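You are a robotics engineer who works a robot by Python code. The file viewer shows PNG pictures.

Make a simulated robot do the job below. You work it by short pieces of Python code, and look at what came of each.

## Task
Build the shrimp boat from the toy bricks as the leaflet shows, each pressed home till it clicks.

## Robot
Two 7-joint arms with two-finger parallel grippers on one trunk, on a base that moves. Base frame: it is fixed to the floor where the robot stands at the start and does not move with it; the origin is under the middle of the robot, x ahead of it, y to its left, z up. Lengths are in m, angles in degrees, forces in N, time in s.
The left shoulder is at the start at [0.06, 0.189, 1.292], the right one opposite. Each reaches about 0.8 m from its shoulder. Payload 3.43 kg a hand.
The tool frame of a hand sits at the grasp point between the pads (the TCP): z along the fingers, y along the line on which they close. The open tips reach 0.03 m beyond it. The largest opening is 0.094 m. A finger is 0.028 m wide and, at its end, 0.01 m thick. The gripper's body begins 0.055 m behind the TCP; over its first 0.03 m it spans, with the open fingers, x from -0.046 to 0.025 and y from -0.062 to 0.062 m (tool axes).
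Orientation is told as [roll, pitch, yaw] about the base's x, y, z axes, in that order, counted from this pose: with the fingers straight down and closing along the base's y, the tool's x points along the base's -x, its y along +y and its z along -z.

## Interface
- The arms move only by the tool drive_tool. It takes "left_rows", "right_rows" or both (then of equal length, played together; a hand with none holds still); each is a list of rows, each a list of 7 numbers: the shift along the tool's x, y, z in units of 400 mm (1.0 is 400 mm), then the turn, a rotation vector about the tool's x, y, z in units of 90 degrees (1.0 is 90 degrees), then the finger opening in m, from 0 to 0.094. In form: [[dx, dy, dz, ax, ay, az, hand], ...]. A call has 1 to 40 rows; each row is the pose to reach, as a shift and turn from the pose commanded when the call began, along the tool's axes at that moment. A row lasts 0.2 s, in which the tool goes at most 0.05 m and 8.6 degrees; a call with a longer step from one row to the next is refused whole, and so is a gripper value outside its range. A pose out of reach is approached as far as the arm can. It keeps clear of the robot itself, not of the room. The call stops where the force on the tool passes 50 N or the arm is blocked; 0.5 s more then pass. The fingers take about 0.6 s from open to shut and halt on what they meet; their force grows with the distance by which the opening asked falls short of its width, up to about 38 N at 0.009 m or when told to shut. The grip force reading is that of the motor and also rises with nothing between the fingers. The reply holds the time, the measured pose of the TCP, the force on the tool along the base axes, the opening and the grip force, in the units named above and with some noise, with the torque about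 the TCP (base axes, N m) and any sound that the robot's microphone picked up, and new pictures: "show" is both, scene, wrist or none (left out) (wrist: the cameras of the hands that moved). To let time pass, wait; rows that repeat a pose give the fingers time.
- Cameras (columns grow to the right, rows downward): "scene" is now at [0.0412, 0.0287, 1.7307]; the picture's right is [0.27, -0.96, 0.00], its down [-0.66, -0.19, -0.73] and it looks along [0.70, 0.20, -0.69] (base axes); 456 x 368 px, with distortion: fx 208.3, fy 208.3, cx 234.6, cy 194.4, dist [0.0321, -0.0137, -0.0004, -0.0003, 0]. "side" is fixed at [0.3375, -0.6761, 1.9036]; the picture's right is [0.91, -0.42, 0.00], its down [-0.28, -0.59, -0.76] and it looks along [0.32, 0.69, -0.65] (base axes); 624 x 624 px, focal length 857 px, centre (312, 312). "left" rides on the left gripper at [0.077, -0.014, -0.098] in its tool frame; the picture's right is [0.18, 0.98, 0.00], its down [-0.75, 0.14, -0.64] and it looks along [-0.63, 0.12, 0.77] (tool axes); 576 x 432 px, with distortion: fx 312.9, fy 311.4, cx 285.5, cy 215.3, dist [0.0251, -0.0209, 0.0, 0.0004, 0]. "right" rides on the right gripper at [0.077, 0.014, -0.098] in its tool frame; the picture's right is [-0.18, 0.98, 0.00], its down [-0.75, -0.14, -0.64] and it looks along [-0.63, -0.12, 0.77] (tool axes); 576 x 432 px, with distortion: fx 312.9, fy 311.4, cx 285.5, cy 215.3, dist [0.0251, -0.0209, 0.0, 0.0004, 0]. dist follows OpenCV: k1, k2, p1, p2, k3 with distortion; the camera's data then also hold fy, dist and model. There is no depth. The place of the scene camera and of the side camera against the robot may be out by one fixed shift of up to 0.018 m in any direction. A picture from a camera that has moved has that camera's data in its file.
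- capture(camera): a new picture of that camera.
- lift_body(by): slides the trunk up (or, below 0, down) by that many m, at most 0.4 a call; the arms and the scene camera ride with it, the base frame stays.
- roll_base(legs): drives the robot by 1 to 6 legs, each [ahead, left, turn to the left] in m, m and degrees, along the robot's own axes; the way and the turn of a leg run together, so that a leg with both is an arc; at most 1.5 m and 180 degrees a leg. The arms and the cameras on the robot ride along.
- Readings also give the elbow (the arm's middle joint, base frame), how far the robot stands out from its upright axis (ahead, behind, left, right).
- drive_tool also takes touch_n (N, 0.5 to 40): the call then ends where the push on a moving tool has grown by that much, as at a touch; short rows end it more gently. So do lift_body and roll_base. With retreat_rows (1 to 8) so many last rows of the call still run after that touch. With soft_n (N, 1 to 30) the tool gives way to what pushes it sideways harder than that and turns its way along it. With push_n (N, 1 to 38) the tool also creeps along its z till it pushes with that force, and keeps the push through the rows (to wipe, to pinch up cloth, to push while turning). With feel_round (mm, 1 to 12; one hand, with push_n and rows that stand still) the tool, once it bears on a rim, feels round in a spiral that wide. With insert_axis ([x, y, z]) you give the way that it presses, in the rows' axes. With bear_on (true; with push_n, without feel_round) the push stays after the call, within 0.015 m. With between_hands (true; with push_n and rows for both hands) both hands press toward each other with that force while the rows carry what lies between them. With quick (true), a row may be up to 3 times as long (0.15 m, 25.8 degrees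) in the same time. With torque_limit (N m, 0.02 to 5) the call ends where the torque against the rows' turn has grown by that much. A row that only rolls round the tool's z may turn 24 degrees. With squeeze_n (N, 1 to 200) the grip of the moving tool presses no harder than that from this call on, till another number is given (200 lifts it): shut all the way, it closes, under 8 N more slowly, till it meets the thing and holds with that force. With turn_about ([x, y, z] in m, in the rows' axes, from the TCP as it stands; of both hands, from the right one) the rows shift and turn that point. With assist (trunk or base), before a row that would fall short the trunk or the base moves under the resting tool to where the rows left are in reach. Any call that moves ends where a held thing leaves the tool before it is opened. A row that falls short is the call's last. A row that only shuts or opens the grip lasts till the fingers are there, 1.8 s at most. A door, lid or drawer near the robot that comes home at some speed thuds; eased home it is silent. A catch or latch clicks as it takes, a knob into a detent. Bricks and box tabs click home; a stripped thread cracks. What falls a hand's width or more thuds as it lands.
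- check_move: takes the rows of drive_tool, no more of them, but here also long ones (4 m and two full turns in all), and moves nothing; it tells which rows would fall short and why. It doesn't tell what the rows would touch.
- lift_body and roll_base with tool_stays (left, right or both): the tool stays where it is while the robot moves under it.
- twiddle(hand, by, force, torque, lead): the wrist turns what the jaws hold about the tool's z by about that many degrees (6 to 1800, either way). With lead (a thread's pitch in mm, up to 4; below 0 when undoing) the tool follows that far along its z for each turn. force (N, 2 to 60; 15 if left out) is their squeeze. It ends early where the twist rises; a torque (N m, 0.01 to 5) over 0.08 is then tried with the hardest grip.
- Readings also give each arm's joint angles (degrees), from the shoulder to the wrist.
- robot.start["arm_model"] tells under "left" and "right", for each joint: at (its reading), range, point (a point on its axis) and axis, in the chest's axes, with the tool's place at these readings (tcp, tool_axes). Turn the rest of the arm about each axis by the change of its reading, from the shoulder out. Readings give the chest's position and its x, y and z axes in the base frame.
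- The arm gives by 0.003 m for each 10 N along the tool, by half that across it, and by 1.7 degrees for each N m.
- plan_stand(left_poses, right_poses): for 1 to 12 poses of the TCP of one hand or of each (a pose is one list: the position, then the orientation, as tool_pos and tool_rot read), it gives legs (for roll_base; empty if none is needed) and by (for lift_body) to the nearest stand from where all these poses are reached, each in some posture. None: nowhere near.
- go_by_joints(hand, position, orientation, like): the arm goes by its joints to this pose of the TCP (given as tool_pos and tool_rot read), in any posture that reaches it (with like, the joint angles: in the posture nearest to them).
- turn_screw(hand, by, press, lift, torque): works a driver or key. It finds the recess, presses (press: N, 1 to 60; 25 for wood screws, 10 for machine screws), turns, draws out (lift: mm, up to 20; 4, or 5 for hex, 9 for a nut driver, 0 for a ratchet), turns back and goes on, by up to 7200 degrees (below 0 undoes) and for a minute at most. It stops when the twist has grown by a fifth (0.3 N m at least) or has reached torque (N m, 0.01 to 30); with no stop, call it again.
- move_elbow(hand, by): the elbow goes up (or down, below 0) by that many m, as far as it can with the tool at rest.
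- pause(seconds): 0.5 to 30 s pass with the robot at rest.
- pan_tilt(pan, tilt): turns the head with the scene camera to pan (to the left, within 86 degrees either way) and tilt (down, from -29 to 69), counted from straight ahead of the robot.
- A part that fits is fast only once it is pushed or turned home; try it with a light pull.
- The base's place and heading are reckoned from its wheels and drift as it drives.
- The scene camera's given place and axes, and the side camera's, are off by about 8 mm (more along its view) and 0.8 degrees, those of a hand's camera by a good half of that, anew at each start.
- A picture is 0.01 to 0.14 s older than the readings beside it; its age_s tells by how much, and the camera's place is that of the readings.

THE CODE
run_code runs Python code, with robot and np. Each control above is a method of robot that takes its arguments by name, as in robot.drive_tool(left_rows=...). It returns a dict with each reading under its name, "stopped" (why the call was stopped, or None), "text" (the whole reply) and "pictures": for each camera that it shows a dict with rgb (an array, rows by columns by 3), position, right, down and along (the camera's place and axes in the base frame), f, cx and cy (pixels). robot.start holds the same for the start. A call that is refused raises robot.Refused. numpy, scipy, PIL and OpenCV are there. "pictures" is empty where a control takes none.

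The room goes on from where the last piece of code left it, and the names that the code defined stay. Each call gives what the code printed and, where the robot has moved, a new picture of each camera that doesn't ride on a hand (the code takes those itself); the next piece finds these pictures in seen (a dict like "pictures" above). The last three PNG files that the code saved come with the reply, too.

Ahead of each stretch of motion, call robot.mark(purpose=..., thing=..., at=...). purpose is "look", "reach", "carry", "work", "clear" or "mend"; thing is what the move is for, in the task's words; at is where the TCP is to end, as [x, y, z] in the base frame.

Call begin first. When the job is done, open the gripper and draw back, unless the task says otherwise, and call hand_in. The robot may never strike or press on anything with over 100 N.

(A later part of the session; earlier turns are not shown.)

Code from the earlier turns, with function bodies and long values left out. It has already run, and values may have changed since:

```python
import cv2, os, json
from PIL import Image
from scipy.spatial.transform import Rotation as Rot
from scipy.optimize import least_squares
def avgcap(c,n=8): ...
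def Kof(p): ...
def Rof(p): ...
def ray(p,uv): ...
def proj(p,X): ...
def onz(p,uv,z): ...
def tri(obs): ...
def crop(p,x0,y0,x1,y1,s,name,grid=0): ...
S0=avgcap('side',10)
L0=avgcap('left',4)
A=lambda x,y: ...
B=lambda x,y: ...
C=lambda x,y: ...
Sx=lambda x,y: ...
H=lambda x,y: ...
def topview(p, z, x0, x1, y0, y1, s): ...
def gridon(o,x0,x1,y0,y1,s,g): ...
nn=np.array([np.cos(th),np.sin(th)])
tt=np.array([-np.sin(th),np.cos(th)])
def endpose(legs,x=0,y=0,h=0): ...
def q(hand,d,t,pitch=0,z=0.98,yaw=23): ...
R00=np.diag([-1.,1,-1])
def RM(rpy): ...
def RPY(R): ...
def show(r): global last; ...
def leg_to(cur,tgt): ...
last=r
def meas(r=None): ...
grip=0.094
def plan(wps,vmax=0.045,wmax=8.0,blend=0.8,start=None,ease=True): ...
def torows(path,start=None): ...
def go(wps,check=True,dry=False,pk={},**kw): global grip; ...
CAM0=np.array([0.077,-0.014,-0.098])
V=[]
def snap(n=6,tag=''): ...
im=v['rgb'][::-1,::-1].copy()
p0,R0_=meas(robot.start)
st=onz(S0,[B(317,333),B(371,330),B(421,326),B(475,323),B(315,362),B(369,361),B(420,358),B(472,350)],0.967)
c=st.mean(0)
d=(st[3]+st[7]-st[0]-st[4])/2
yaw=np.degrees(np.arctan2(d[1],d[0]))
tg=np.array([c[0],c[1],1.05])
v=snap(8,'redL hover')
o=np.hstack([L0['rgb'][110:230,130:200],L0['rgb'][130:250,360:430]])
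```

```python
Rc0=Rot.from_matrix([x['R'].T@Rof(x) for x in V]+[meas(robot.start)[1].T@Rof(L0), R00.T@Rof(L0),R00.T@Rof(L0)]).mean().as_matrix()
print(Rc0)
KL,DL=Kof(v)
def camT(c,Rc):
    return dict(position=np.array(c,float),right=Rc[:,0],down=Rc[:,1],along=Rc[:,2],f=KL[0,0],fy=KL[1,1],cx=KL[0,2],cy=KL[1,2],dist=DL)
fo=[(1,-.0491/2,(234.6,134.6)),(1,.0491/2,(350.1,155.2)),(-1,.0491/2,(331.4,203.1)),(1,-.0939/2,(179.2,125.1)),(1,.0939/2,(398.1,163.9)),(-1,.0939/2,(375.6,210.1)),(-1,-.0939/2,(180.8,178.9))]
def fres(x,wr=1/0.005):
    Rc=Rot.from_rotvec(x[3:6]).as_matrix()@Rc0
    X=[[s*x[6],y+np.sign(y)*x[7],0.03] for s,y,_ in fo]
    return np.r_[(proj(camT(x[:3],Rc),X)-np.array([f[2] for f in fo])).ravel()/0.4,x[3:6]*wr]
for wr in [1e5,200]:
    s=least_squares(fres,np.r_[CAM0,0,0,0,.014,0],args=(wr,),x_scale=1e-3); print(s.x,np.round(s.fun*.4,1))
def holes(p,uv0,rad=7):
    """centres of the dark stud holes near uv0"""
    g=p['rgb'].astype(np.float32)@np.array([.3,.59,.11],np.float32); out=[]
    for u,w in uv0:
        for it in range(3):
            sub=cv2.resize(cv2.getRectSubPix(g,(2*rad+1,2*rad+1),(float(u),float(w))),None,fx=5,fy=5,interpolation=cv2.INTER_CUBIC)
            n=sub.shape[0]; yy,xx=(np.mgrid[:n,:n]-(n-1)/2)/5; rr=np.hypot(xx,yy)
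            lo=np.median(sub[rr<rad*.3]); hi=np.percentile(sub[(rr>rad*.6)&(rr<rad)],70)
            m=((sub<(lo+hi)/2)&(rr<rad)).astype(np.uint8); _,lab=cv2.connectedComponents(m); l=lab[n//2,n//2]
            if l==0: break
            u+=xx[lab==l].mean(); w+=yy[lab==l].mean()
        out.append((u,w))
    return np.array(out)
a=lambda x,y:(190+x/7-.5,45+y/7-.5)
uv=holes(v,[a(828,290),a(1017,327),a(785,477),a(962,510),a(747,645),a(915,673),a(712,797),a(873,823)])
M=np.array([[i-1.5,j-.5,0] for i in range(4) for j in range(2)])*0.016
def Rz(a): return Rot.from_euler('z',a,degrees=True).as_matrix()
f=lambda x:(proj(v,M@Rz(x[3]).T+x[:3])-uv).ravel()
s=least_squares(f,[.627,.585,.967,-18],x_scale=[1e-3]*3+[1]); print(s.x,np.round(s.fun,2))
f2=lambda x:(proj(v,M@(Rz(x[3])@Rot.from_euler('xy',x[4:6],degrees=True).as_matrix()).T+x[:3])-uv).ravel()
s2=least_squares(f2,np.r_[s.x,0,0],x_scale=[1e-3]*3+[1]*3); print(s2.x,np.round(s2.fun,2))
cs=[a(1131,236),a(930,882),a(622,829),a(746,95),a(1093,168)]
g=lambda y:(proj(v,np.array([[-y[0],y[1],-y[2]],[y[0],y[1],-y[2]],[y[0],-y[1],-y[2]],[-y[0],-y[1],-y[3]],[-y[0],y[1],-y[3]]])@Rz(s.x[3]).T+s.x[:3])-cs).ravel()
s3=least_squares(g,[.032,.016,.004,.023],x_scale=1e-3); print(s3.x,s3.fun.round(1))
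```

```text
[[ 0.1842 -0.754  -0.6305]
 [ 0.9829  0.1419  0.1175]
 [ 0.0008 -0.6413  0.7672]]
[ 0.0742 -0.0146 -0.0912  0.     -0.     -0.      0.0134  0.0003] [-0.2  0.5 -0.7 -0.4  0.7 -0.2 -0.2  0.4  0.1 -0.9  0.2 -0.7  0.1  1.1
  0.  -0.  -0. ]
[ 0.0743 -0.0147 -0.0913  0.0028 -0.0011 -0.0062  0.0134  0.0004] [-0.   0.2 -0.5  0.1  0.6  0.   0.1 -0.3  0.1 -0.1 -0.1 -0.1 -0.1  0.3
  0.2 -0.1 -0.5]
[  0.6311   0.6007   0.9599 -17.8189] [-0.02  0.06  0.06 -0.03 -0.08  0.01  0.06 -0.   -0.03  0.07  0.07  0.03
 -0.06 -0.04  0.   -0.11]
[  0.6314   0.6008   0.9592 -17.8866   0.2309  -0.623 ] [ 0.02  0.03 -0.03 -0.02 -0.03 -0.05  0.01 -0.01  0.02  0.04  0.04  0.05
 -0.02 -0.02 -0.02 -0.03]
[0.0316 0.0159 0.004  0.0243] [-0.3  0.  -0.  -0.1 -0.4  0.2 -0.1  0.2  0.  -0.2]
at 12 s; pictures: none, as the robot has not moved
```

```python
CAL=dict(c=np.array([0.0743,-0.0147,-0.0913]),R=Rot.from_rotvec([0.0028,-0.0011,-0.0062]).as_matrix()@Rc0)
def toolpose(v):
    Rc=Rof(v)@Rc0.T; pc=v['position']-Rc@CAM0
    return pc,Rc
def wcam(v):
    p,R=toolpose(v); q=camT(p+R@CAL['c'],R@CAL['R']); q['rgb']=v['rgb']; return q
def grid(n,m): return np.array([[i-(n-1)/2,j-(m-1)/2,0] for i in range(n) for j in range(m)])*0.016
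def fit4(q,M,uv,x0,z=None):
    if z is None: f=lambda x:(proj(q,M@Rz(x[3]).T+x[:3])-uv).ravel()
    else: f=lambda x:np.r_[(proj(q,M@Rz(x[3]).T+x[:3])-uv).ravel(),(x[2]-z)*1e5]
    s=least_squares(f,x0,x_scale=[1e-3]*3+[1],loss='soft_l1' if z is None else 'linear',f_scale=.3); return s.x,s.fun[:2*len(M)].reshape(-1,2)
x,res=fit4(wcam(v),grid(4,2),uv,[.63,.6,.955,-18]); print(x,res.std(),toolpose(v)[0],RPY(toolpose(v)[1]))
OBS=[(v,'redL',grid(4,2),uv)]
def go(wps,check=True,dry=False,pk={},start=None,hold=0,**kw):
    global grip
    start=start or toolpose(robot.capture(camera='left')['pictures']['left'])
    path=plan(wps,start=start,**pk); path+=[path[-1]]*hold
    rows=torows(path,start)
    if check or dry:
        c=robot.check_move(left_rows=rows); print('check',len(rows),c['text'])
        if dry: return c
        if 'every row is in reach' not in c['text']: raise Exception('not in reach')
    r=robot.drive_tool(left_rows=rows,**kw); grip=rows[-1][6]; show(r); return r
def show(r):
    global last; last=r
    print('\n'.join(l for l in r['text'].split('\n') if not l.startswith(('right','left_elbow','trunk','stands','chest axes','head','left joints allow'))).replace('\n',' | '))
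tg=np.array([x[0],x[1],x[2]-0.0237+0.008+0.03]); print(tg)
robot.mark(purpose='reach',thing='red 2x4 brick',at=tg.tolist())
Rg=RM([0,0,x[3]])
r=go([(tg+[0,0,0.03],Rg,0.05,0.03),(tg,Rg,0.05,0.015)])
v=snap(8,'redL down')
print(toolpose(v)[0],RPY(toolpose(v)[1]))
q=wcam(v); uv=holes(v,proj(q,grid(4,2)@Rz(x[3]).T+x[:3]),10)
x2,res=fit4(q,grid(4,2),uv,x); print(x2,res.round(2).tolist())
crop(v,170,60,410,280,5,'a.png',10)
```

```text
[  0.6335   0.5992   0.9533 -17.4452] 0.05707497443959985 [0.6236 0.5849 1.0485] [  0.0832  -0.0393 -17.7972]
[0.6335 0.5992 0.9676]
check 5 every row is in reach
time: 12.9 | left_tool_pos: [0.6344, 0.5983, 0.9697] | left_tool_rot: [-0.1, -0.1, -17.9] | left_contact_force: [-0.1, 0.3, 0.7] | left_torque: [0.02, 0.01, 0.03] | left_finger_gap: 0.0491 | left_finger_force: 0.1 | left_joint angles: [116.6, 76.9, 6.0, 44.8, 0.0, 52.3, -72.2] | robot x, y, heading: [0.1196, 0.1144, -62.4] | chest position: [0.1181, 0.1172, 1.2911]
[0.6355 0.598  0.9687] [  0.0814   0.0218 -17.7962]
[  0.6439   0.5979   0.9378 -19.2822] [[4.37, -1.35], [-0.0, -1.65], [-0.18, 11.82], [-5.42, 2.8], [0.34, 1.81], [-6.25, -0.4], [0.87, -4.3], [-0.07, 0.79]]
at 13 s; pictures: scene, side, a.png
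```

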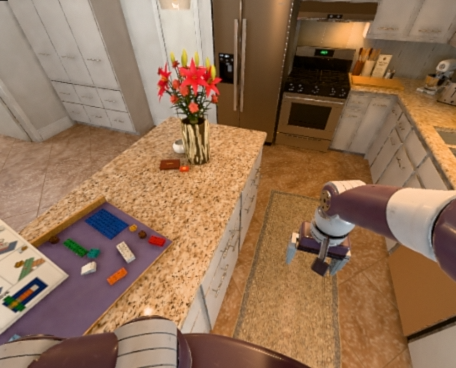

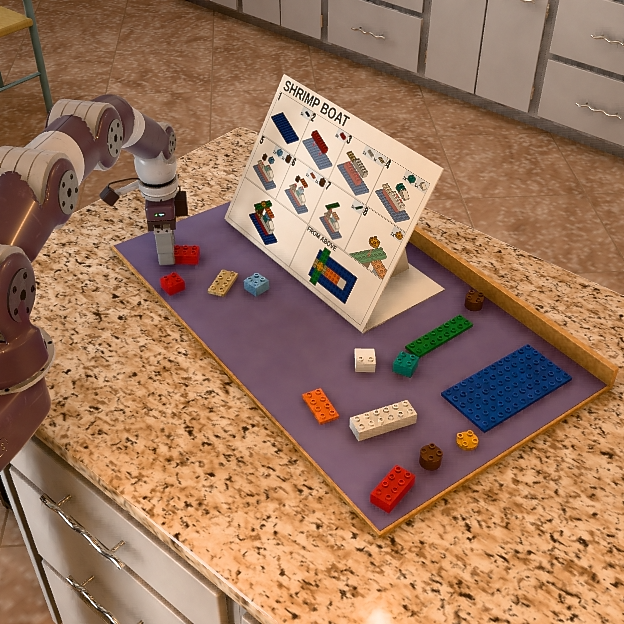

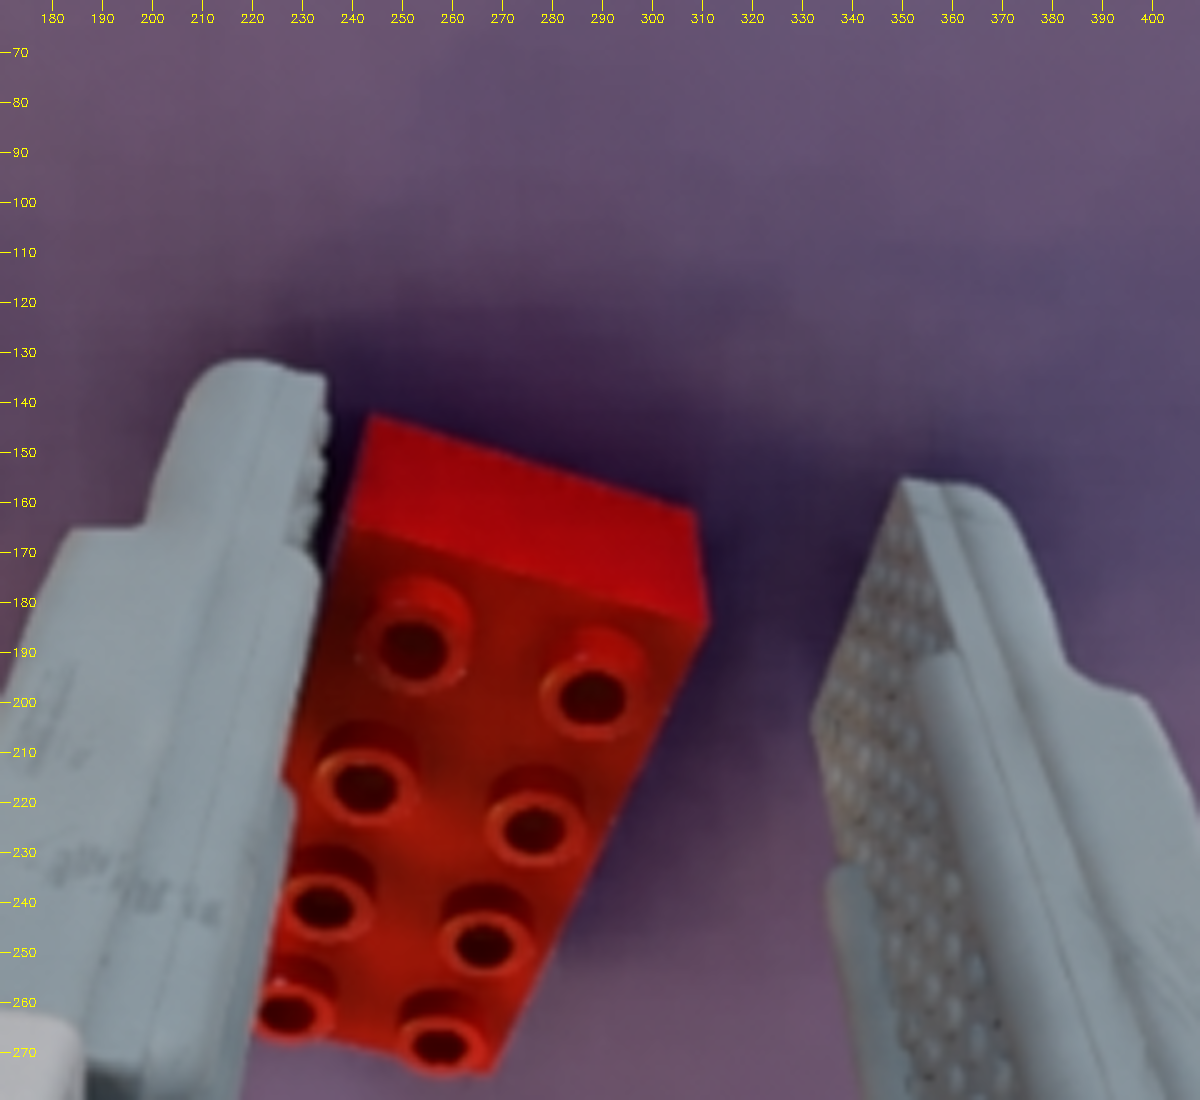

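```python
a=lambda x,y:(170+x/5-.5,60+y/5-.5)
uv=holes(v,[a(412,651),a(592,697),a(364,789),a(535,830),a(324,909),a(484,946),a(287,1014),a(440,1046)],9)
x2,res=fit4(q,grid(4,2),uv,x); print(x2,res.round(2).tolist(),x2-x)
S1=avgcap('side',4)
d=np.abs(S1['rgb'].astype(int)-S0['rgb']).clip(0,85).astype(np.uint8)*3
crop(np.hstack([d[130:550,90:624]]),0,0,534,420,2,'a.png')
crop(np.hstack([S0['rgb'][200:320,120:280],S1['rgb'][200:320,120:280]]),0,0,320,120,4,'b.png')
```

```text
[  0.6582   0.5803   0.9534 -25.7967] [[0.02, -0.03], [-0.02, 0.14], [-0.16, -0.21], [-0.01, 0.1], [0.03, 0.01], [0.06, -0.02], [0.0, -0.12], [0.08, 0.11]] [ 0.0248 -0.0189  0.0001 -8.3516]
at 13 s; pictures: a.png, b.png
```

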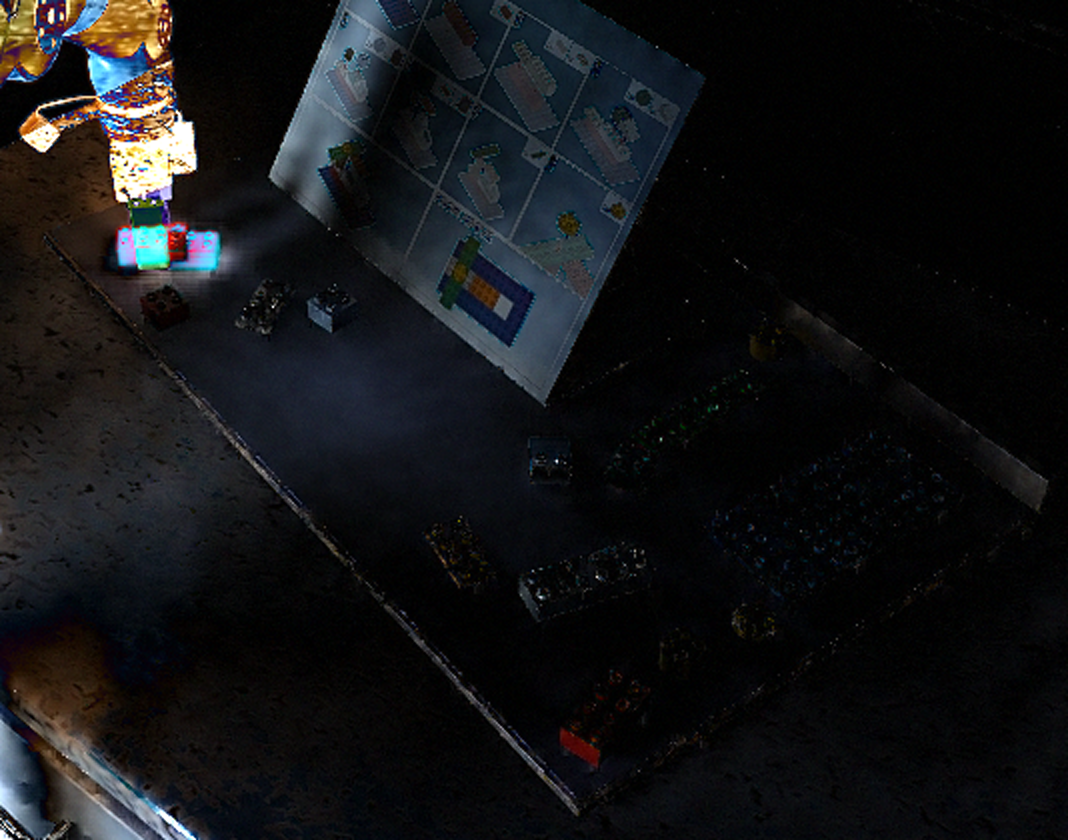

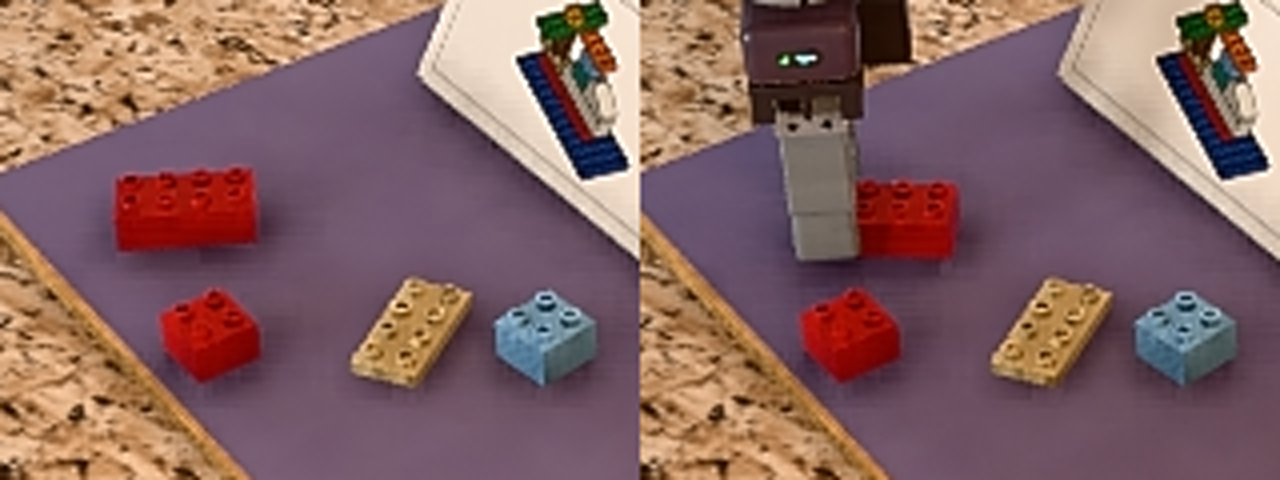

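```python
OBS.append((v,'redL2',grid(4,2),uv)); x=x2
tg=np.array([x[0],x[1],0.9676]); Rg=RM([0,0,x[3]])
robot.mark(purpose='mend',thing='red 2x4 brick',at=tg.tolist())
r=go([(tg,Rg,0.05,0.015)])
v=snap(8,'redL down2')
print(toolpose(v)[0]-tg,RPY(toolpose(v)[1]))
q=wcam(v); uv=holes(v,proj(q,grid(4,2)@Rz(x[3]).T+x[:3]),10)
x2,res=fit4(q,grid(4,2),uv,x); print(x2,x2-x,res.round(2).tolist())
crop(v,170,60,410,280,5,'a.png',10)
```

```text
check 3 every row is in reach
time: 14.0 | left_tool_pos: [0.6583, 0.5809, 0.9683] | left_tool_rot: [-0.1, 0.1, -25.6] | left_contact_force: [0.0, -0.6, 0.5] | left_torque: [0.01, -0.01, 0.0] | left_finger_gap: 0.0491 | left_finger_force: 0.0 | left_joint angles: [113.6, 77.0, 6.0, 44.6, -0.1, 52.5, -76.9] | robot x, y, heading: [0.1196, 0.1144, -62.4] | chest position: [0.1182, 0.117, 1.2911]
[-0.0004  0.0007  0.0011] [ -0.255   -0.0013 -25.6236]
[  0.6582   0.5805   0.9539 -26.3229] [-0.      0.0002  0.0006 -0.5261] [[-0.19, -0.1], [0.14, 0.09], [-0.14, 0.05], [-0.05, 0.28], [0.05, -0.13], [0.18, 0.07], [-0.07, -0.37], [0.12, -0.0]]
at 14 s; pictures: scene, side, a.png
```

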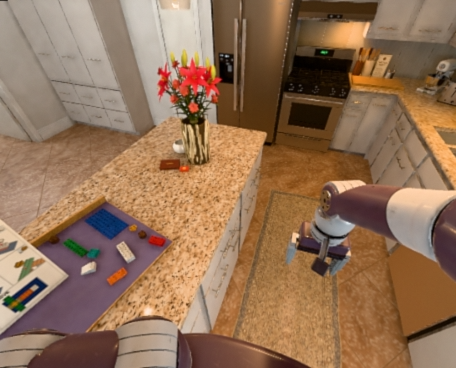

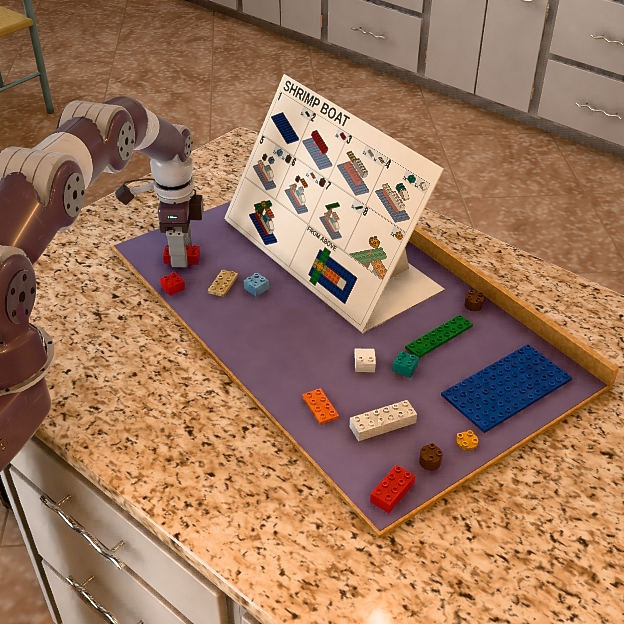

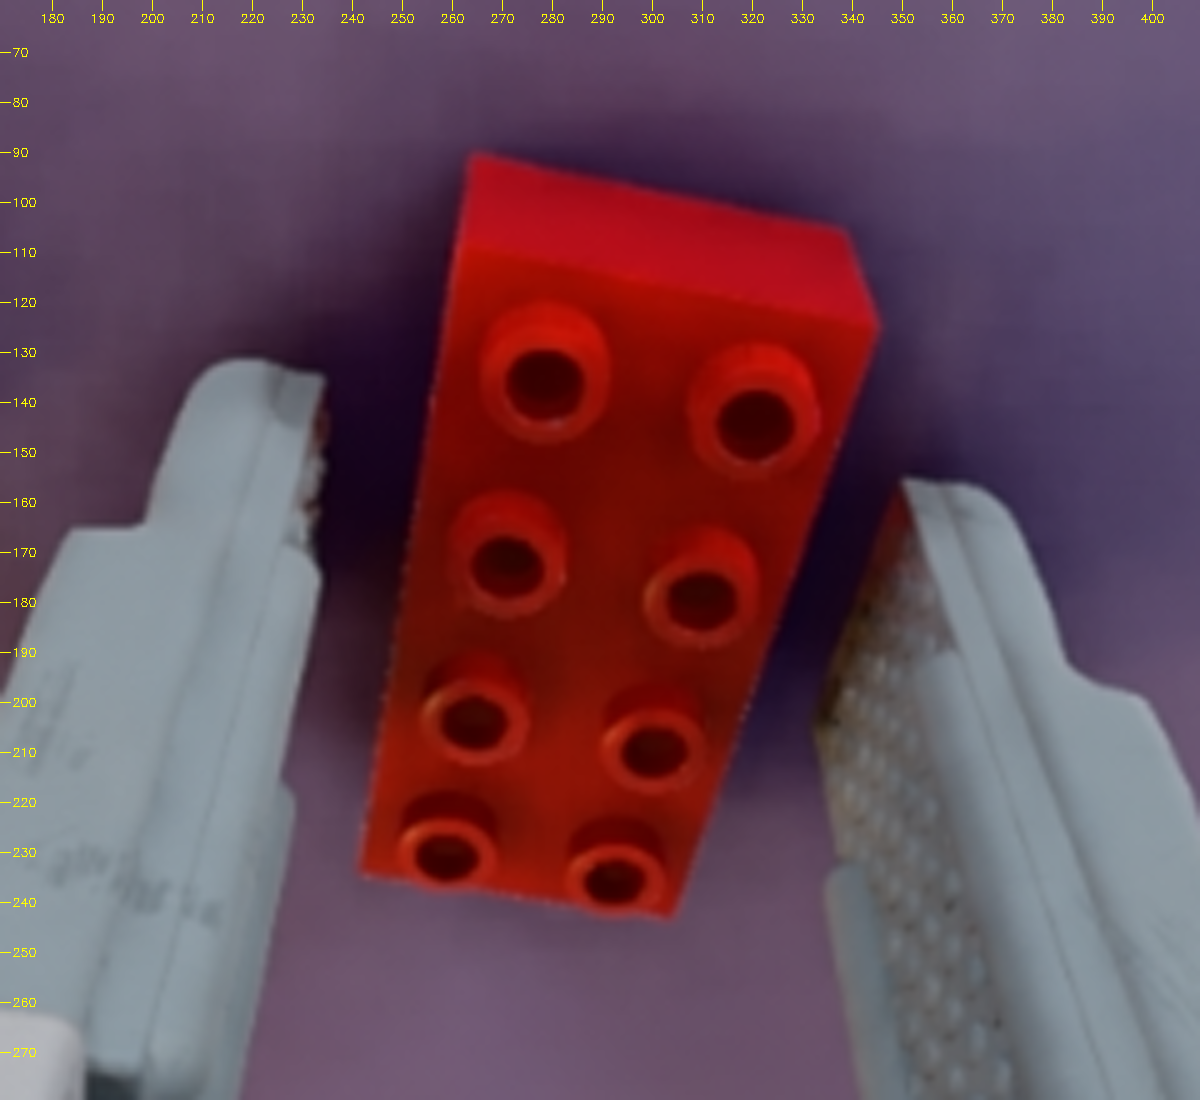

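```python
OBS.append((v,'redL2',grid(4,2),uv))
def setgrip(g,n=1,**kw):
    global grip
    r=robot.drive_tool(left_rows=[[0,0,0,0,0,0,g]]*n,**kw); grip=g; show(r); return r
robot.mark(purpose='reach',thing='red 2x4 brick',at=tg.tolist())
r=setgrip(0.0)
def tcam(v):
    q=camT(CAL['c'],CAL['R']); q['rgb']=v['rgb']; return q
def fit6(q,M,uv,p0,R0_,wt=0):
    f=lambda x:np.r_[(proj(q,M@(Rot.from_rotvec(x[3:]).as_matrix()@R0_).T+x[:3])-uv).ravel(),wt*x[3:5]]
    s=least_squares(f,np.r_[p0,0,0,0],x_scale=[1e-3]*3+[.02]*3,loss='soft_l1',f_scale=.3)
    return s.x[:3],Rot.from_rotvec(s.x[3:]).as_matrix()@R0_,s.fun[:-2].reshape(-1,2)
def inhand(v,M,p0,rad=10):
    q=tcam(v); uv=holes(v,proj(q,M@R00.T+p0),rad)
    p,R,res=fit6(q,M,uv,p0,R00); print('in hand',p,np.degrees(Rot.from_matrix(R@R00).as_rotvec()).round(2),'res',np.abs(res).max(1).round(2))
    return p,R,uv
v=snap(6,'redL grip'); hp,hR,huv=inhand(v,grid(4,2),[0,0,0.0148])
if 0.026<r['left_finger_gap']<0.034:
    cp=np.r_[(0.41+0.37)*nn+(-0.04)*tt,1.05]
    robot.mark(purpose='carry',thing='red 2x4 brick',at=[0.968,0.041,0.975])
    r=go([(tg+[0,0,0.04],Rg,0,0.025),(tg+[-0.01,-0.04,0.08],Rg,0),(cp,RM([0,0,11]),0)])
    v=snap(6,'redL carry'); hp,hR,huv=inhand(v,grid(4,2),hp)
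crop(v,0,0,576,432,2.5,'a.png',20)
for z in [0.935,0.94,0.945]:
    c=onz(S0,[A(604,494),A(778,642),A(1129,428),A(950,296)],z); print(z,c[:,:2].round(4).tolist(),np.linalg.norm(c-np.roll(c,1,0),axis=1))
print(robot.plan_stand(left_poses=[[0.97,0.045,0.975,0,0,11]])['text'])
```

```text
time: 15.1 | left_tool_pos: [0.6579, 0.5808, 0.9687] | left_tool_rot: [0.1, 0.0, -25.6] | left_contact_force: [0.5, 0.2, 0.4] | left_mean force: [-0.15, 0.19, 0.18] | left_torque: [-0.01, 0.03, 0.0] | left_finger_gap: 0.0304 | left_finger_force: 38.2 | left_joint angles: [113.7, 76.5, 6.3, 45.2, 0.0, 51.9, -77.0] | robot x, y, heading: [0.1196, 0.1144, -62.4] | chest position: [0.1181, 0.1171, 1.2911]
in hand [-0.0004  0.0001  0.0143] [0.34 0.39 0.54] res [0.22 0.09 2.54 0.08 3.9  0.14 0.76 0.2 ]
check 11 every row is in reach
time: 18.5 | left_tool_pos: [0.7307, 0.2758, 1.0504] | left_tool_rot: [-0.1, 0.4, 10.7] | left_contact_force: [0.4, -0.6, 0.0] | left_torque: [0.03, 0.01, 0.04] | left_finger_gap: 0.0304 | left_finger_force: 37.9 | left_joint angles: [79.2, 39.0, 22.6, 83.9, 0.2, 34.8, -6.3] | robot x, y, heading: [0.1196, 0.1144, -62.4] | chest position: [0.1176, 0.1147, 1.2907]
in hand [-0.0011  0.0003  0.0157] [-1.78  1.52  0.17] res [0.19 0.38 1.55 0.34 2.68 1.76 0.65 1.23]
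0.935 [[0.9093, 0.0804], [0.9283, -0.0122], [1.1174, 0.0236], [1.0985, 0.1172]] [0.1927 0.0945 0.1925 0.0954]
0.94 [[0.9064, 0.0765], [0.9253, -0.0156], [1.1134, 0.02], [1.0946, 0.1131]] [0.1917 0.094  0.1915 0.0949]
0.945 [[0.9034, 0.0726], [0.9222, -0.019], [1.1094, 0.0164], [1.0907, 0.109]] [0.1907 0.0935 0.1905 0.0944]
legs: [[0.375, 0.0, 0.0]]
by: -0.1
at 19 s; pictures: scene, side, a.png
```

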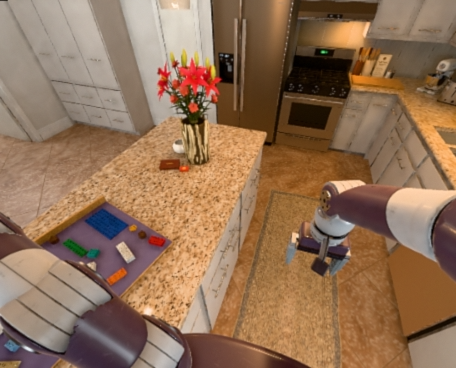

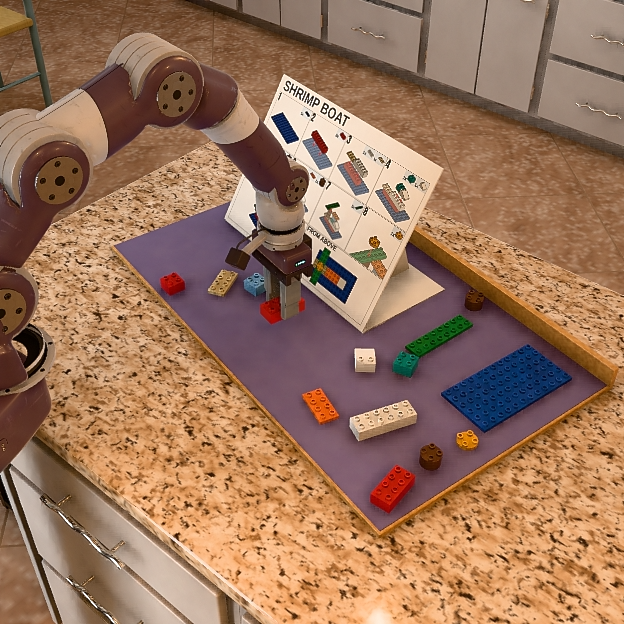

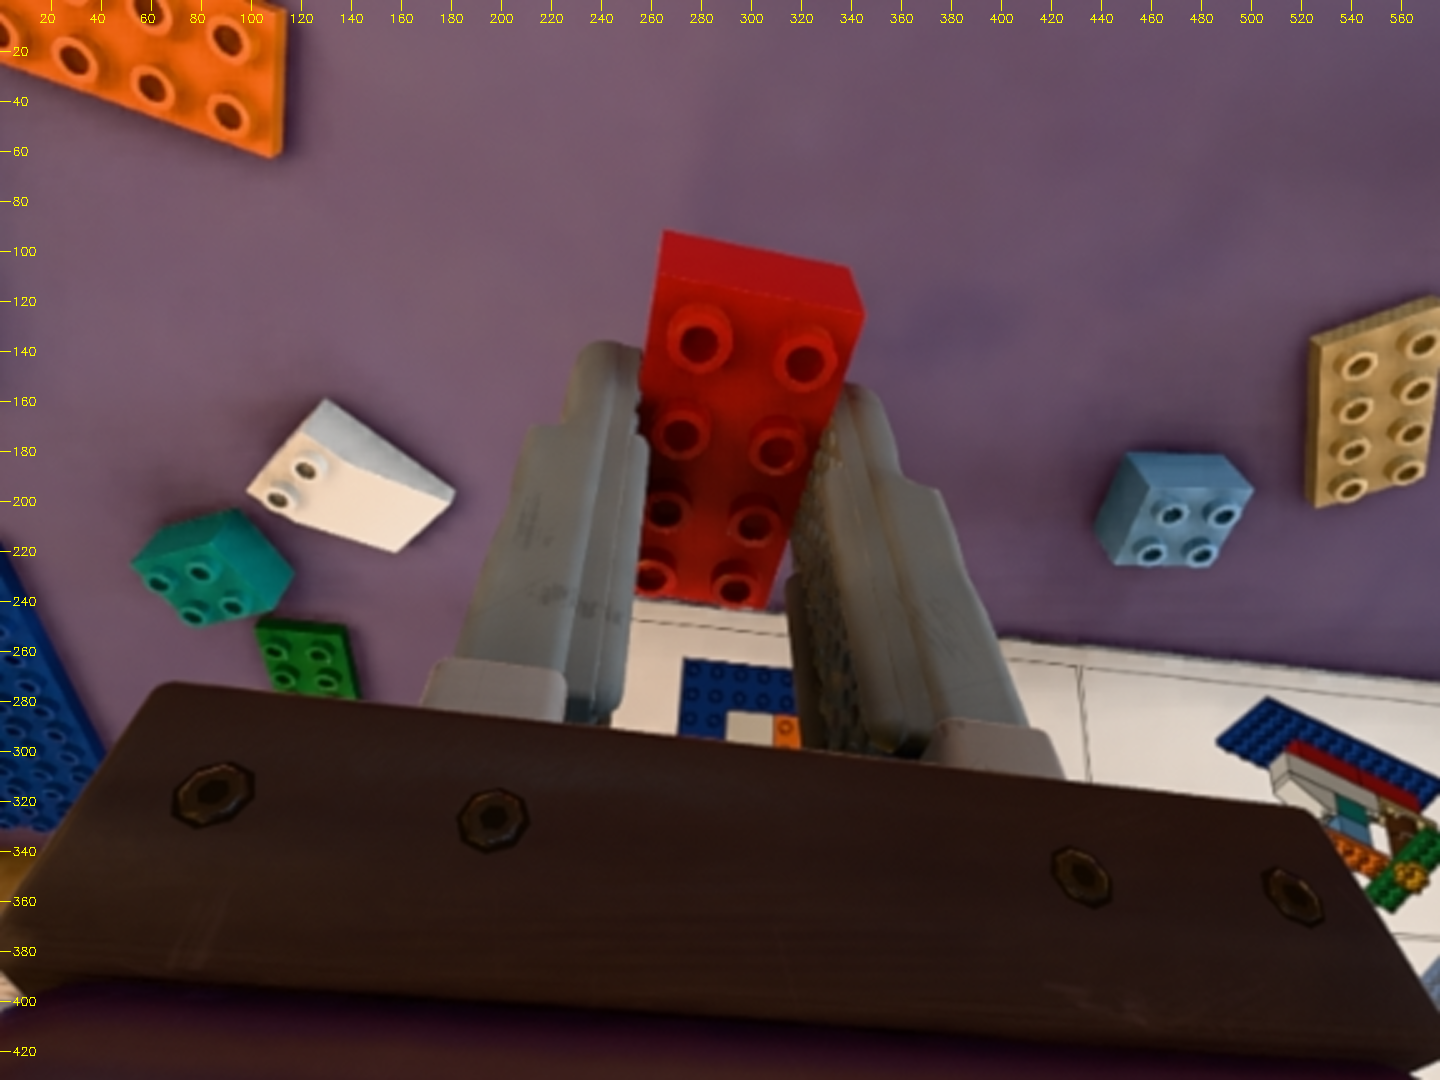

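```python
robot.mark(purpose='carry',thing='red 2x4 brick',at=[0.967,0.04,0.975])
r=robot.roll_base(legs=[[0.275,0.004,0]]); show(r)
if not r['stopped']:
    r=go([(np.array([0.966,0.04,1.0]),RM([0,0,10.8]),0,0.04)])
v=snap(8,'redL over plate')
print(toolpose(v)[0],RPY(toolpose(v)[1]))
crop(v,120,30,480,330,4,'a.png',20)
```

```text
time: 21.1 | left_tool_pos: [0.8625, 0.0373, 1.0512] | left_tool_rot: [-0.3, 0.1, 10.8] | left_contact_force: [-0.4, -0.6, -0.1] | left_torque: [0.0, 0.0, 0.0] | left_finger_gap: 0.0304 | left_finger_force: 37.7 | left_joint angles: [79.4, 38.9, 22.7, 84.0, 0.6, 34.6, -6.8] | robot x, y, heading: [0.2487, -0.1197, -62.3] | chest position: [0.2486, -0.123, 1.2917]
check 4 every row is in reach
time: 22.3 | left_tool_pos: [0.9664, 0.0402, 0.9998] | left_tool_rot: [-0.2, 0.0, 10.6] | left_contact_force: [-0.1, 0.5, -0.4] | left_torque: [0.01, -0.02, 0.01] | left_finger_gap: 0.0304 | left_finger_force: 37.4 | left_joint angles: [76.3, 67.2, 10.4, 52.6, 0.2, 49.7, -3.4] | robot x, y, heading: [0.2487, -0.1196, -62.3] | chest position: [0.249, -0.1226, 1.2918]
[0.9664 0.0426 0.9991] [-0.07   -0.1135 10.6946]
at 22 s; pictures: scene, side, a.png
```

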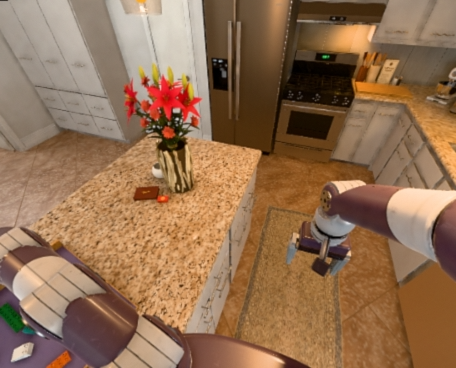

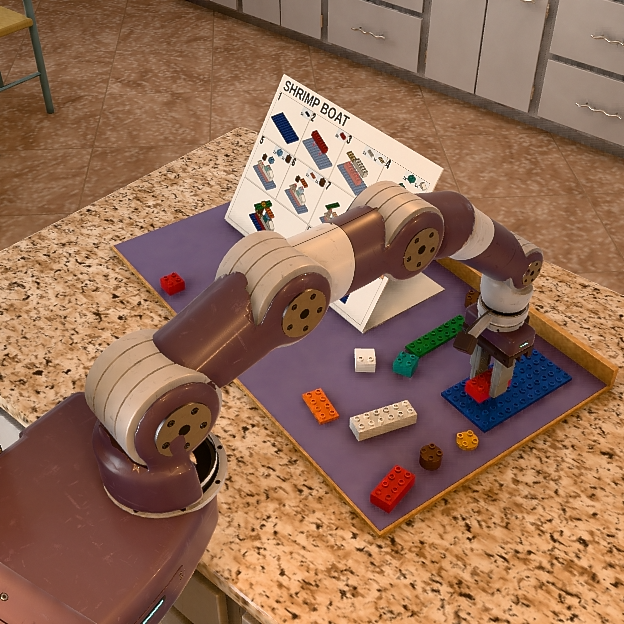

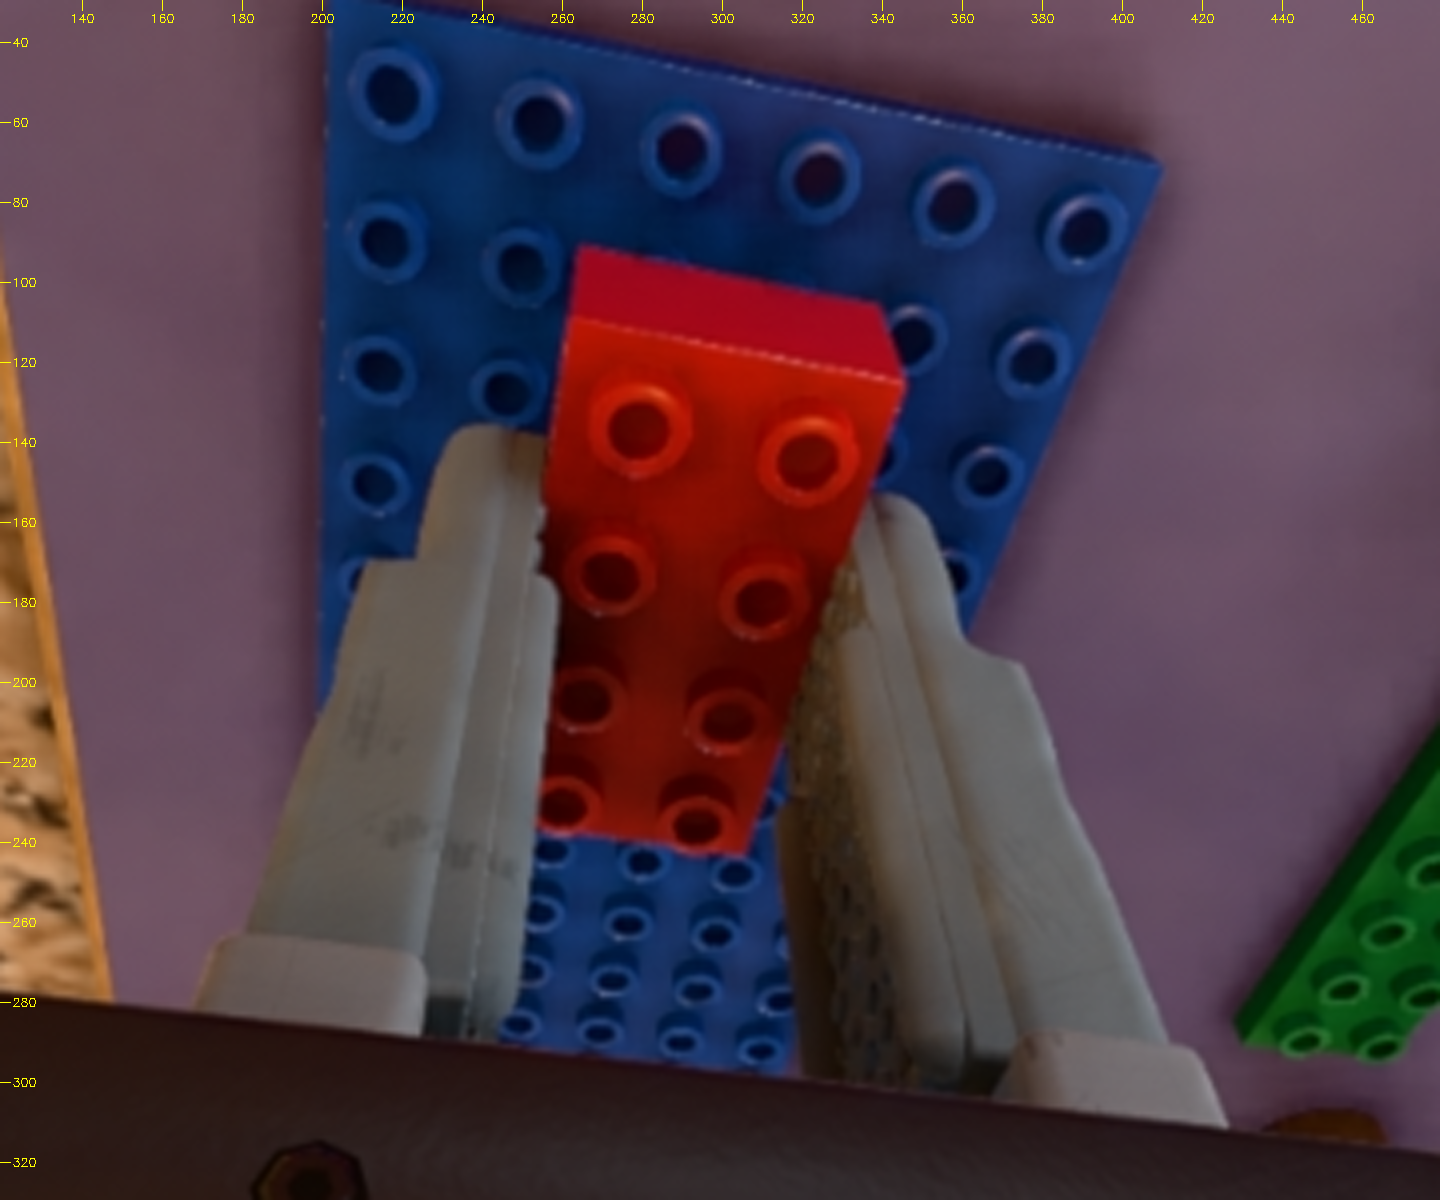

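```python
PIT=0.016; HB=0.0192; HP=0.0064; HS=0.0045; RI=0.003; RO=0.0047
def boxplanes(lo,hi): return np.array([[1,0,0,hi[0]],[-1,0,0,-lo[0]],[0,1,0,hi[1]],[0,-1,0,-lo[1]],[0,0,1,hi[2]],[0,0,-1,-lo[2]]],float)
def cylplanes(c,r,z0,z1,n=16): return np.array([[np.cos(a),np.sin(a),0,r*np.cos(np.pi/n)+c[0]*np.cos(a)+c[1]*np.sin(a)] for a in np.arange(n)*2*np.pi/n]+[[0,0,1,z1],[0,0,-1,-z0]])
def xplanes(pl,p,R):
    n=pl[:,:3]@R.T; return np.c_[n,pl[:,3]+n@p]
def seg(a,b,ds=0.0015):
    a=np.array(a,float);b=np.array(b,float);L=np.linalg.norm(b-a); s=np.linspace(0.0015,L-0.0015,max(2,int(L/ds)))/L
    return np.c_[a+s[:,None]*(b-a),np.tile((b-a)/L,(len(s),1)),np.zeros(len(s))]
def circ(c,r,k,n):
    a=np.arange(n)*2*np.pi/n; return np.c_[c[0]+r*np.cos(a),c[1]+r*np.sin(a),np.full(n,c[2]),-np.sin(a),np.cos(a),np.zeros(n),np.full(n,k)]
def part(n,m,h,kind='box'):
    """origin: middle of the underside; E: point, tangent, kind (0 body edge, 1 hole rim, 2 stud rim)"""
    X=n*PIT/2-1e-4;Y=m*PIT/2-1e-4; st=grid(n,m)+[0,0,h+HS]; E=[]
    if kind=='round':
        S=[cylplanes([0,0],X,0,h,24)]; E+=[circ([0,0,0],X,0,48),circ([0,0,h],X,0,48)]
    else:
        S=[boxplanes([-X,-Y,0],[X,Y,h])]; prof=[(-X,0),(X,0),(X,h),(-X,h)]
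        if kind=='slope':
            st=st[:m]; x0=-X+PIT; hl=HLIP; prof=[(-X,0),(X,0),(X,hl),(x0,h),(-X,h)]
            nrm=np.array([h-hl,0,X-x0]); nrm/=np.linalg.norm(nrm); S=[np.vstack([S[0],np.r_[nrm,nrm@[x0,0,h]]])]
        for i,(a,b) in enumerate(prof):
            c,d=prof[(i+1)%len(prof)]
            E+=[seg([a,-Y,b],[a,Y,b]),seg([a,Y,b],[c,Y,d]),seg([a,-Y,b],[c,-Y,d])]
    for c in st:
        E+=[circ(c,RI,1,20),circ(c,RO,2,20)]
        if n*m<30: S.append(cylplanes(c,RO,h,h+HS,10))
    return dict(E=np.vstack(E),S=S,h=h,studs=st)
HLIP=0.005
def xpart(P_,p,R):
    E=P_['E'].copy(); E[:,:3]=E[:,:3]@R.T+p; E[:,3:6]=E[:,3:6]@R.T
    return dict(E=E,S=[xplanes(s,np.array(p,float),R) for s in P_['S']])
def join(ps): return dict(E=np.vstack([p['E'] for p in ps]),S=sum([p['S'] for p in ps],[]))
def fingers(g):
    S=[]
    for s in (1,-1):
        for x,y0,y1,z0,z1 in [(.0145,-.0003,.0115,0,.031),(.0155,-.002,.012,-.06,.013),(.016,0,.017,-.06,.012)]:
            ys=sorted([s*(g/2+y0),s*(g/2+y1)]); S.append(boxplanes([-x,ys[0],z0],[x,ys[1],z1]))
    return S
def visible(X,c,S,eps=2e-4):
    D=X-c; L=np.linalg.norm(D,axis=1); D=D/L[:,None]; ok=np.ones(len(X),bool)
    for pl in S:
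        den=D@pl[:,:3].T; num=(pl[:,3]-eps)-pl[:,:3]@c
        t=num/np.where(np.abs(den)<1e-9,1e-9,den)
        t0=np.where(den<0,t,-9).max(1); t1=np.where(den>=0,t,9).min(1)
        ok&=~((t0<t1)&(t0<L)&(t1>0))
    return ok
def fproj(q,X):
    Xc=(X-q['position'])@np.array([q['right'],q['down'],q['along']]).T; K,d=Kof(q)
    x=Xc[:,0]/Xc[:,2]; y=Xc[:,1]/Xc[:,2]; r2=x*x+y*y; k=1+d[0]*r2+d[1]*r2*r2
    return np.c_[K[0,0]*(x*k+2*d[2]*x*y+d[3]*(r2+2*x*x))+K[0,2],K[1,1]*(y*k+d[2]*(r2+2*y*y)+2*d[3]*x*y)+K[1,2]]
def vispts(q,P_,p,R,occ):
    W=xpart(P_,p,R); E=W['E']; uv=fproj(q,E[:,:3]); h,w=q['rgb'].shape[:2]
    ok=visible(E[:,:3],q['position'],W['S'])&visible(E[:,:3],q['position'],occ,-4e-4)&(uv[:,0]>3)&(uv[:,0]<w-4)&(uv[:,1]>3)&(uv[:,1]<h-4)
    if w==576: ok&=uv[:,1]<268+(uv[:,0]-62)*49/460
    t=fproj(q,E[:,:3]+1e-4*E[:,3:6])-uv; t/=np.linalg.norm(t,axis=1,keepdims=True)+1e-12
    return ok,uv,np.c_[-t[:,1],t[:,0]]
def match(q,P_,p,R,occ,rng,kinds):
    ok,uv,nr=vispts(q,P_,p,R,occ); k=P_['E'][:,6]; ok&=np.isin(k,kinds); idx=np.where(ok)[0]; uv=uv[idx];nr=nr[idx];k=k[idx]
    if 'f32' not in q: q['f32']=cv2.GaussianBlur(cv2.resize(q['rgb'].astype(np.float32),None,fx=4,fy=4,interpolation=cv2.INTER_LANCZOS4),(0,0),2.0)
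    s=np.arange(-rng-.5,rng+.51,.25); pts=(uv[:,None]+s[None,:,None]*nr[:,None]+.5)*4-.5
    pr=cv2.remap(q['f32'],pts[...,0].astype(np.float32),pts[...,1].astype(np.float32),cv2.INTER_LINEAR,borderMode=cv2.BORDER_REPLICATE)
    g=(pr[:,2:]-pr[:,:-2])*2; s=s[1:-1]; mag=np.linalg.norm(g,axis=2); sg=np.sign(g.sum(2))
    sc=np.where(k[:,None]==1,mag*sg,np.where(k[:,None]==2,-mag*sg,mag))
    pk=(sc[:,1:-1]>=sc[:,:-2])&(sc[:,1:-1]>sc[:,2:]); val=np.where(pk,sc[:,1:-1],0)*np.exp(-.5*(s[1:-1]/rng)**2)
    j=val.argmax(1)+1; ii=np.arange(len(j)); a,b,c=sc[ii,j-1],sc[ii,j],sc[ii,j+1]
    off=s[j]+.25*.5*(a-c)/np.minimum(a-2*b+c,-1e-6); good=val.max(1)>3
    return idx[good],(uv+off[:,None]*nr)[good],nr[good],np.clip(b[good]/15,0,1),len(idx)
def efit(q,P_,p,R,occ=[],rngs=(4,3,2,1.5,1.5),kinds=(0,1,2),wt=0,wz=0,vb=True):
    """edge fit of a rigid part; wt: stiffness against tilting from R, wz: against moving along its z"""
    p0=np.array(p,float);R0_=R; x=np.zeros(8)
    pose=lambda x:(p0+R0_@x[:3],R0_@Rot.from_rotvec([x[3],x[4],0]).as_matrix()@Rot.from_rotvec([0,0,x[5]]).as_matrix())
    for rng in rngs:
        idx,tg_,nr,w,n=match(q,P_,*pose(x),occ,rng,kinds); X=P_['E'][idx,:3]; k=P_['E'][idx,6]
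        def e(x):
            pp,RR=pose(x); return ((fproj(q,X@RR.T+pp)-tg_)*nr).sum(1)+x[6]*(k==1)+x[7]*(k==2)
        ww=w.copy()
        for it in range(4):
            x=least_squares(lambda x:np.r_[e(x)*ww,wt*x[3:5],wz*x[2],x[6:8]*2],x,x_scale=[1e-3]*3+[.02]*3+[1,1],max_nfev=5).x
            ww=w/np.sqrt(1+(e(x)/max(.25,rng/8))**2)
    r_=e(x)
    if vb: print('  fit: %d/%d inl, med %.2f px, bias %.2f %.2f'%((np.abs(r_)<.6).sum(),n,np.median(np.abs(r_)),x[6],x[7]))
    efit.q=(np.abs(r_)<.6).sum()/max(n,1)
    return pose(x)
def overlay(q,items,box,s,name,occ=[]):
    x0,y0,x1,y1=box; o=cv2.resize(q['rgb'][y0:y1,x0:x1],None,fx=s,fy=s,interpolation=cv2.INTER_CUBIC)
    o=(255*(o/255.)**.75).astype(np.uint8)
    for i,(P_,p,R) in enumerate(items):
        oc=list(occ)+sum([xpart(*it)['S'] for j,it in enumerate(items) if j!=i],[])
        ok,uv,_=vispts(q,P_,p,R,oc)
        for u,w in uv[ok]: cv2.circle(o,(int(round((u-x0+.5)*s-.5)),int(round((w-y0+.5)*s-.5))),1,[(255,255,0),(0,255,255),(0,255,0)][i%3],-1)
    Image.fromarray(o).save(name)
def rel(R): return np.degrees(Rot.from_matrix(R).as_rotvec()).round(2)
q=tcam(v)
for uvp in [(198.5,164.5),(183,165.5),(201,150)]:
    d=ray(q,uvp)[0]; print('finger',q['position']+d*(0.0134-q['position'][0])/d[0]+[0,.0245,0])
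PLATE=part(12,6,HP); B24=part(4,2,HB)
a=lambda x,y:(120+x/4-.5,30+y/4-.5)
M=np.array([[-5.5,-2.5,0],[-5.5,2.5,0],[-2.5,-2.5,0],[-2.5,2.5,0]])*PIT+[0,0,HP+HS]
bp,bR,_=fit6(q,M,np.array([a(393,95),a(1084,231),a(375,483),a(987,477)]),[-.048,0,.07],R00,wt=100)
fo=fingers(v['gap'])
hp,hR=efit(q,B24,[-0.0005,0,0.038],R00,fo); print(hp,rel(hR@R00))
bp,bR=efit(q,PLATE,bp,bR,fo+xpart(B24,hp,hR)['S']); print(bp,rel(bR@R00))
for kk in [(0,),(1,),(1,2)]:
    p_,R_=efit(q,B24,hp,hR,fo,kinds=kk,rngs=(2,1.5)); print(kk,p_,rel(R_@R00))
for kk in [(1,),(1,2)]:
    p_,R_=efit(q,PLATE,bp,bR,fo+xpart(B24,hp,hR)['S'],kinds=kk,rngs=(2,1.5)); print(kk,p_,rel(R_@R00))
overlay(q,[(PLATE,bp,bR),(B24,hp,hR)],(170,10,430,300),5,'a.png',fo)
```

```text
finger [ 0.0134 -0.0094  0.0032]
finger [ 0.0134 -0.0141  0.001 ]
finger [ 0.0134 -0.0107  0.0132]
  fit: 392/427 inl, med 0.18 px, bias -0.19 -0.04
[-0.0015  0.0001  0.0391] [ 0.7  -0.62  0.49]
  fit: 1072/1188 inl, med 0.16 px, bias -0.30 -0.04
[-0.0523  0.0023  0.07  ] [ 0.52 -0.22 -0.17]
  fit: 112/115 inl, med 0.15 px, bias 0.00 0.00
(0,) [-0.0013  0.0001  0.0387] [ 0.36 -0.44  0.36]
  fit: 152/160 inl, med 0.14 px, bias -0.18 0.00
(1,) [-0.0016 -0.      0.0392] [ 0.94 -0.85  0.61]
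  fit: 282/312 inl, med 0.17 px, bias -0.19 -0.03
(1, 2) [-0.0016  0.0001  0.0392] [ 0.73 -0.74  0.58]
  fit: 490/505 inl, med 0.11 px, bias -0.30 0.00
(1,) [-0.0522  0.0023  0.0698] [ 0.62 -0.2  -0.16]
  fit: 912/974 inl, med 0.15 px, bias -0.30 -0.05
(1, 2) [-0.0522  0.0023  0.0698] [ 0.59 -0.15 -0.16]
at 22 s; pictures: a.png
```

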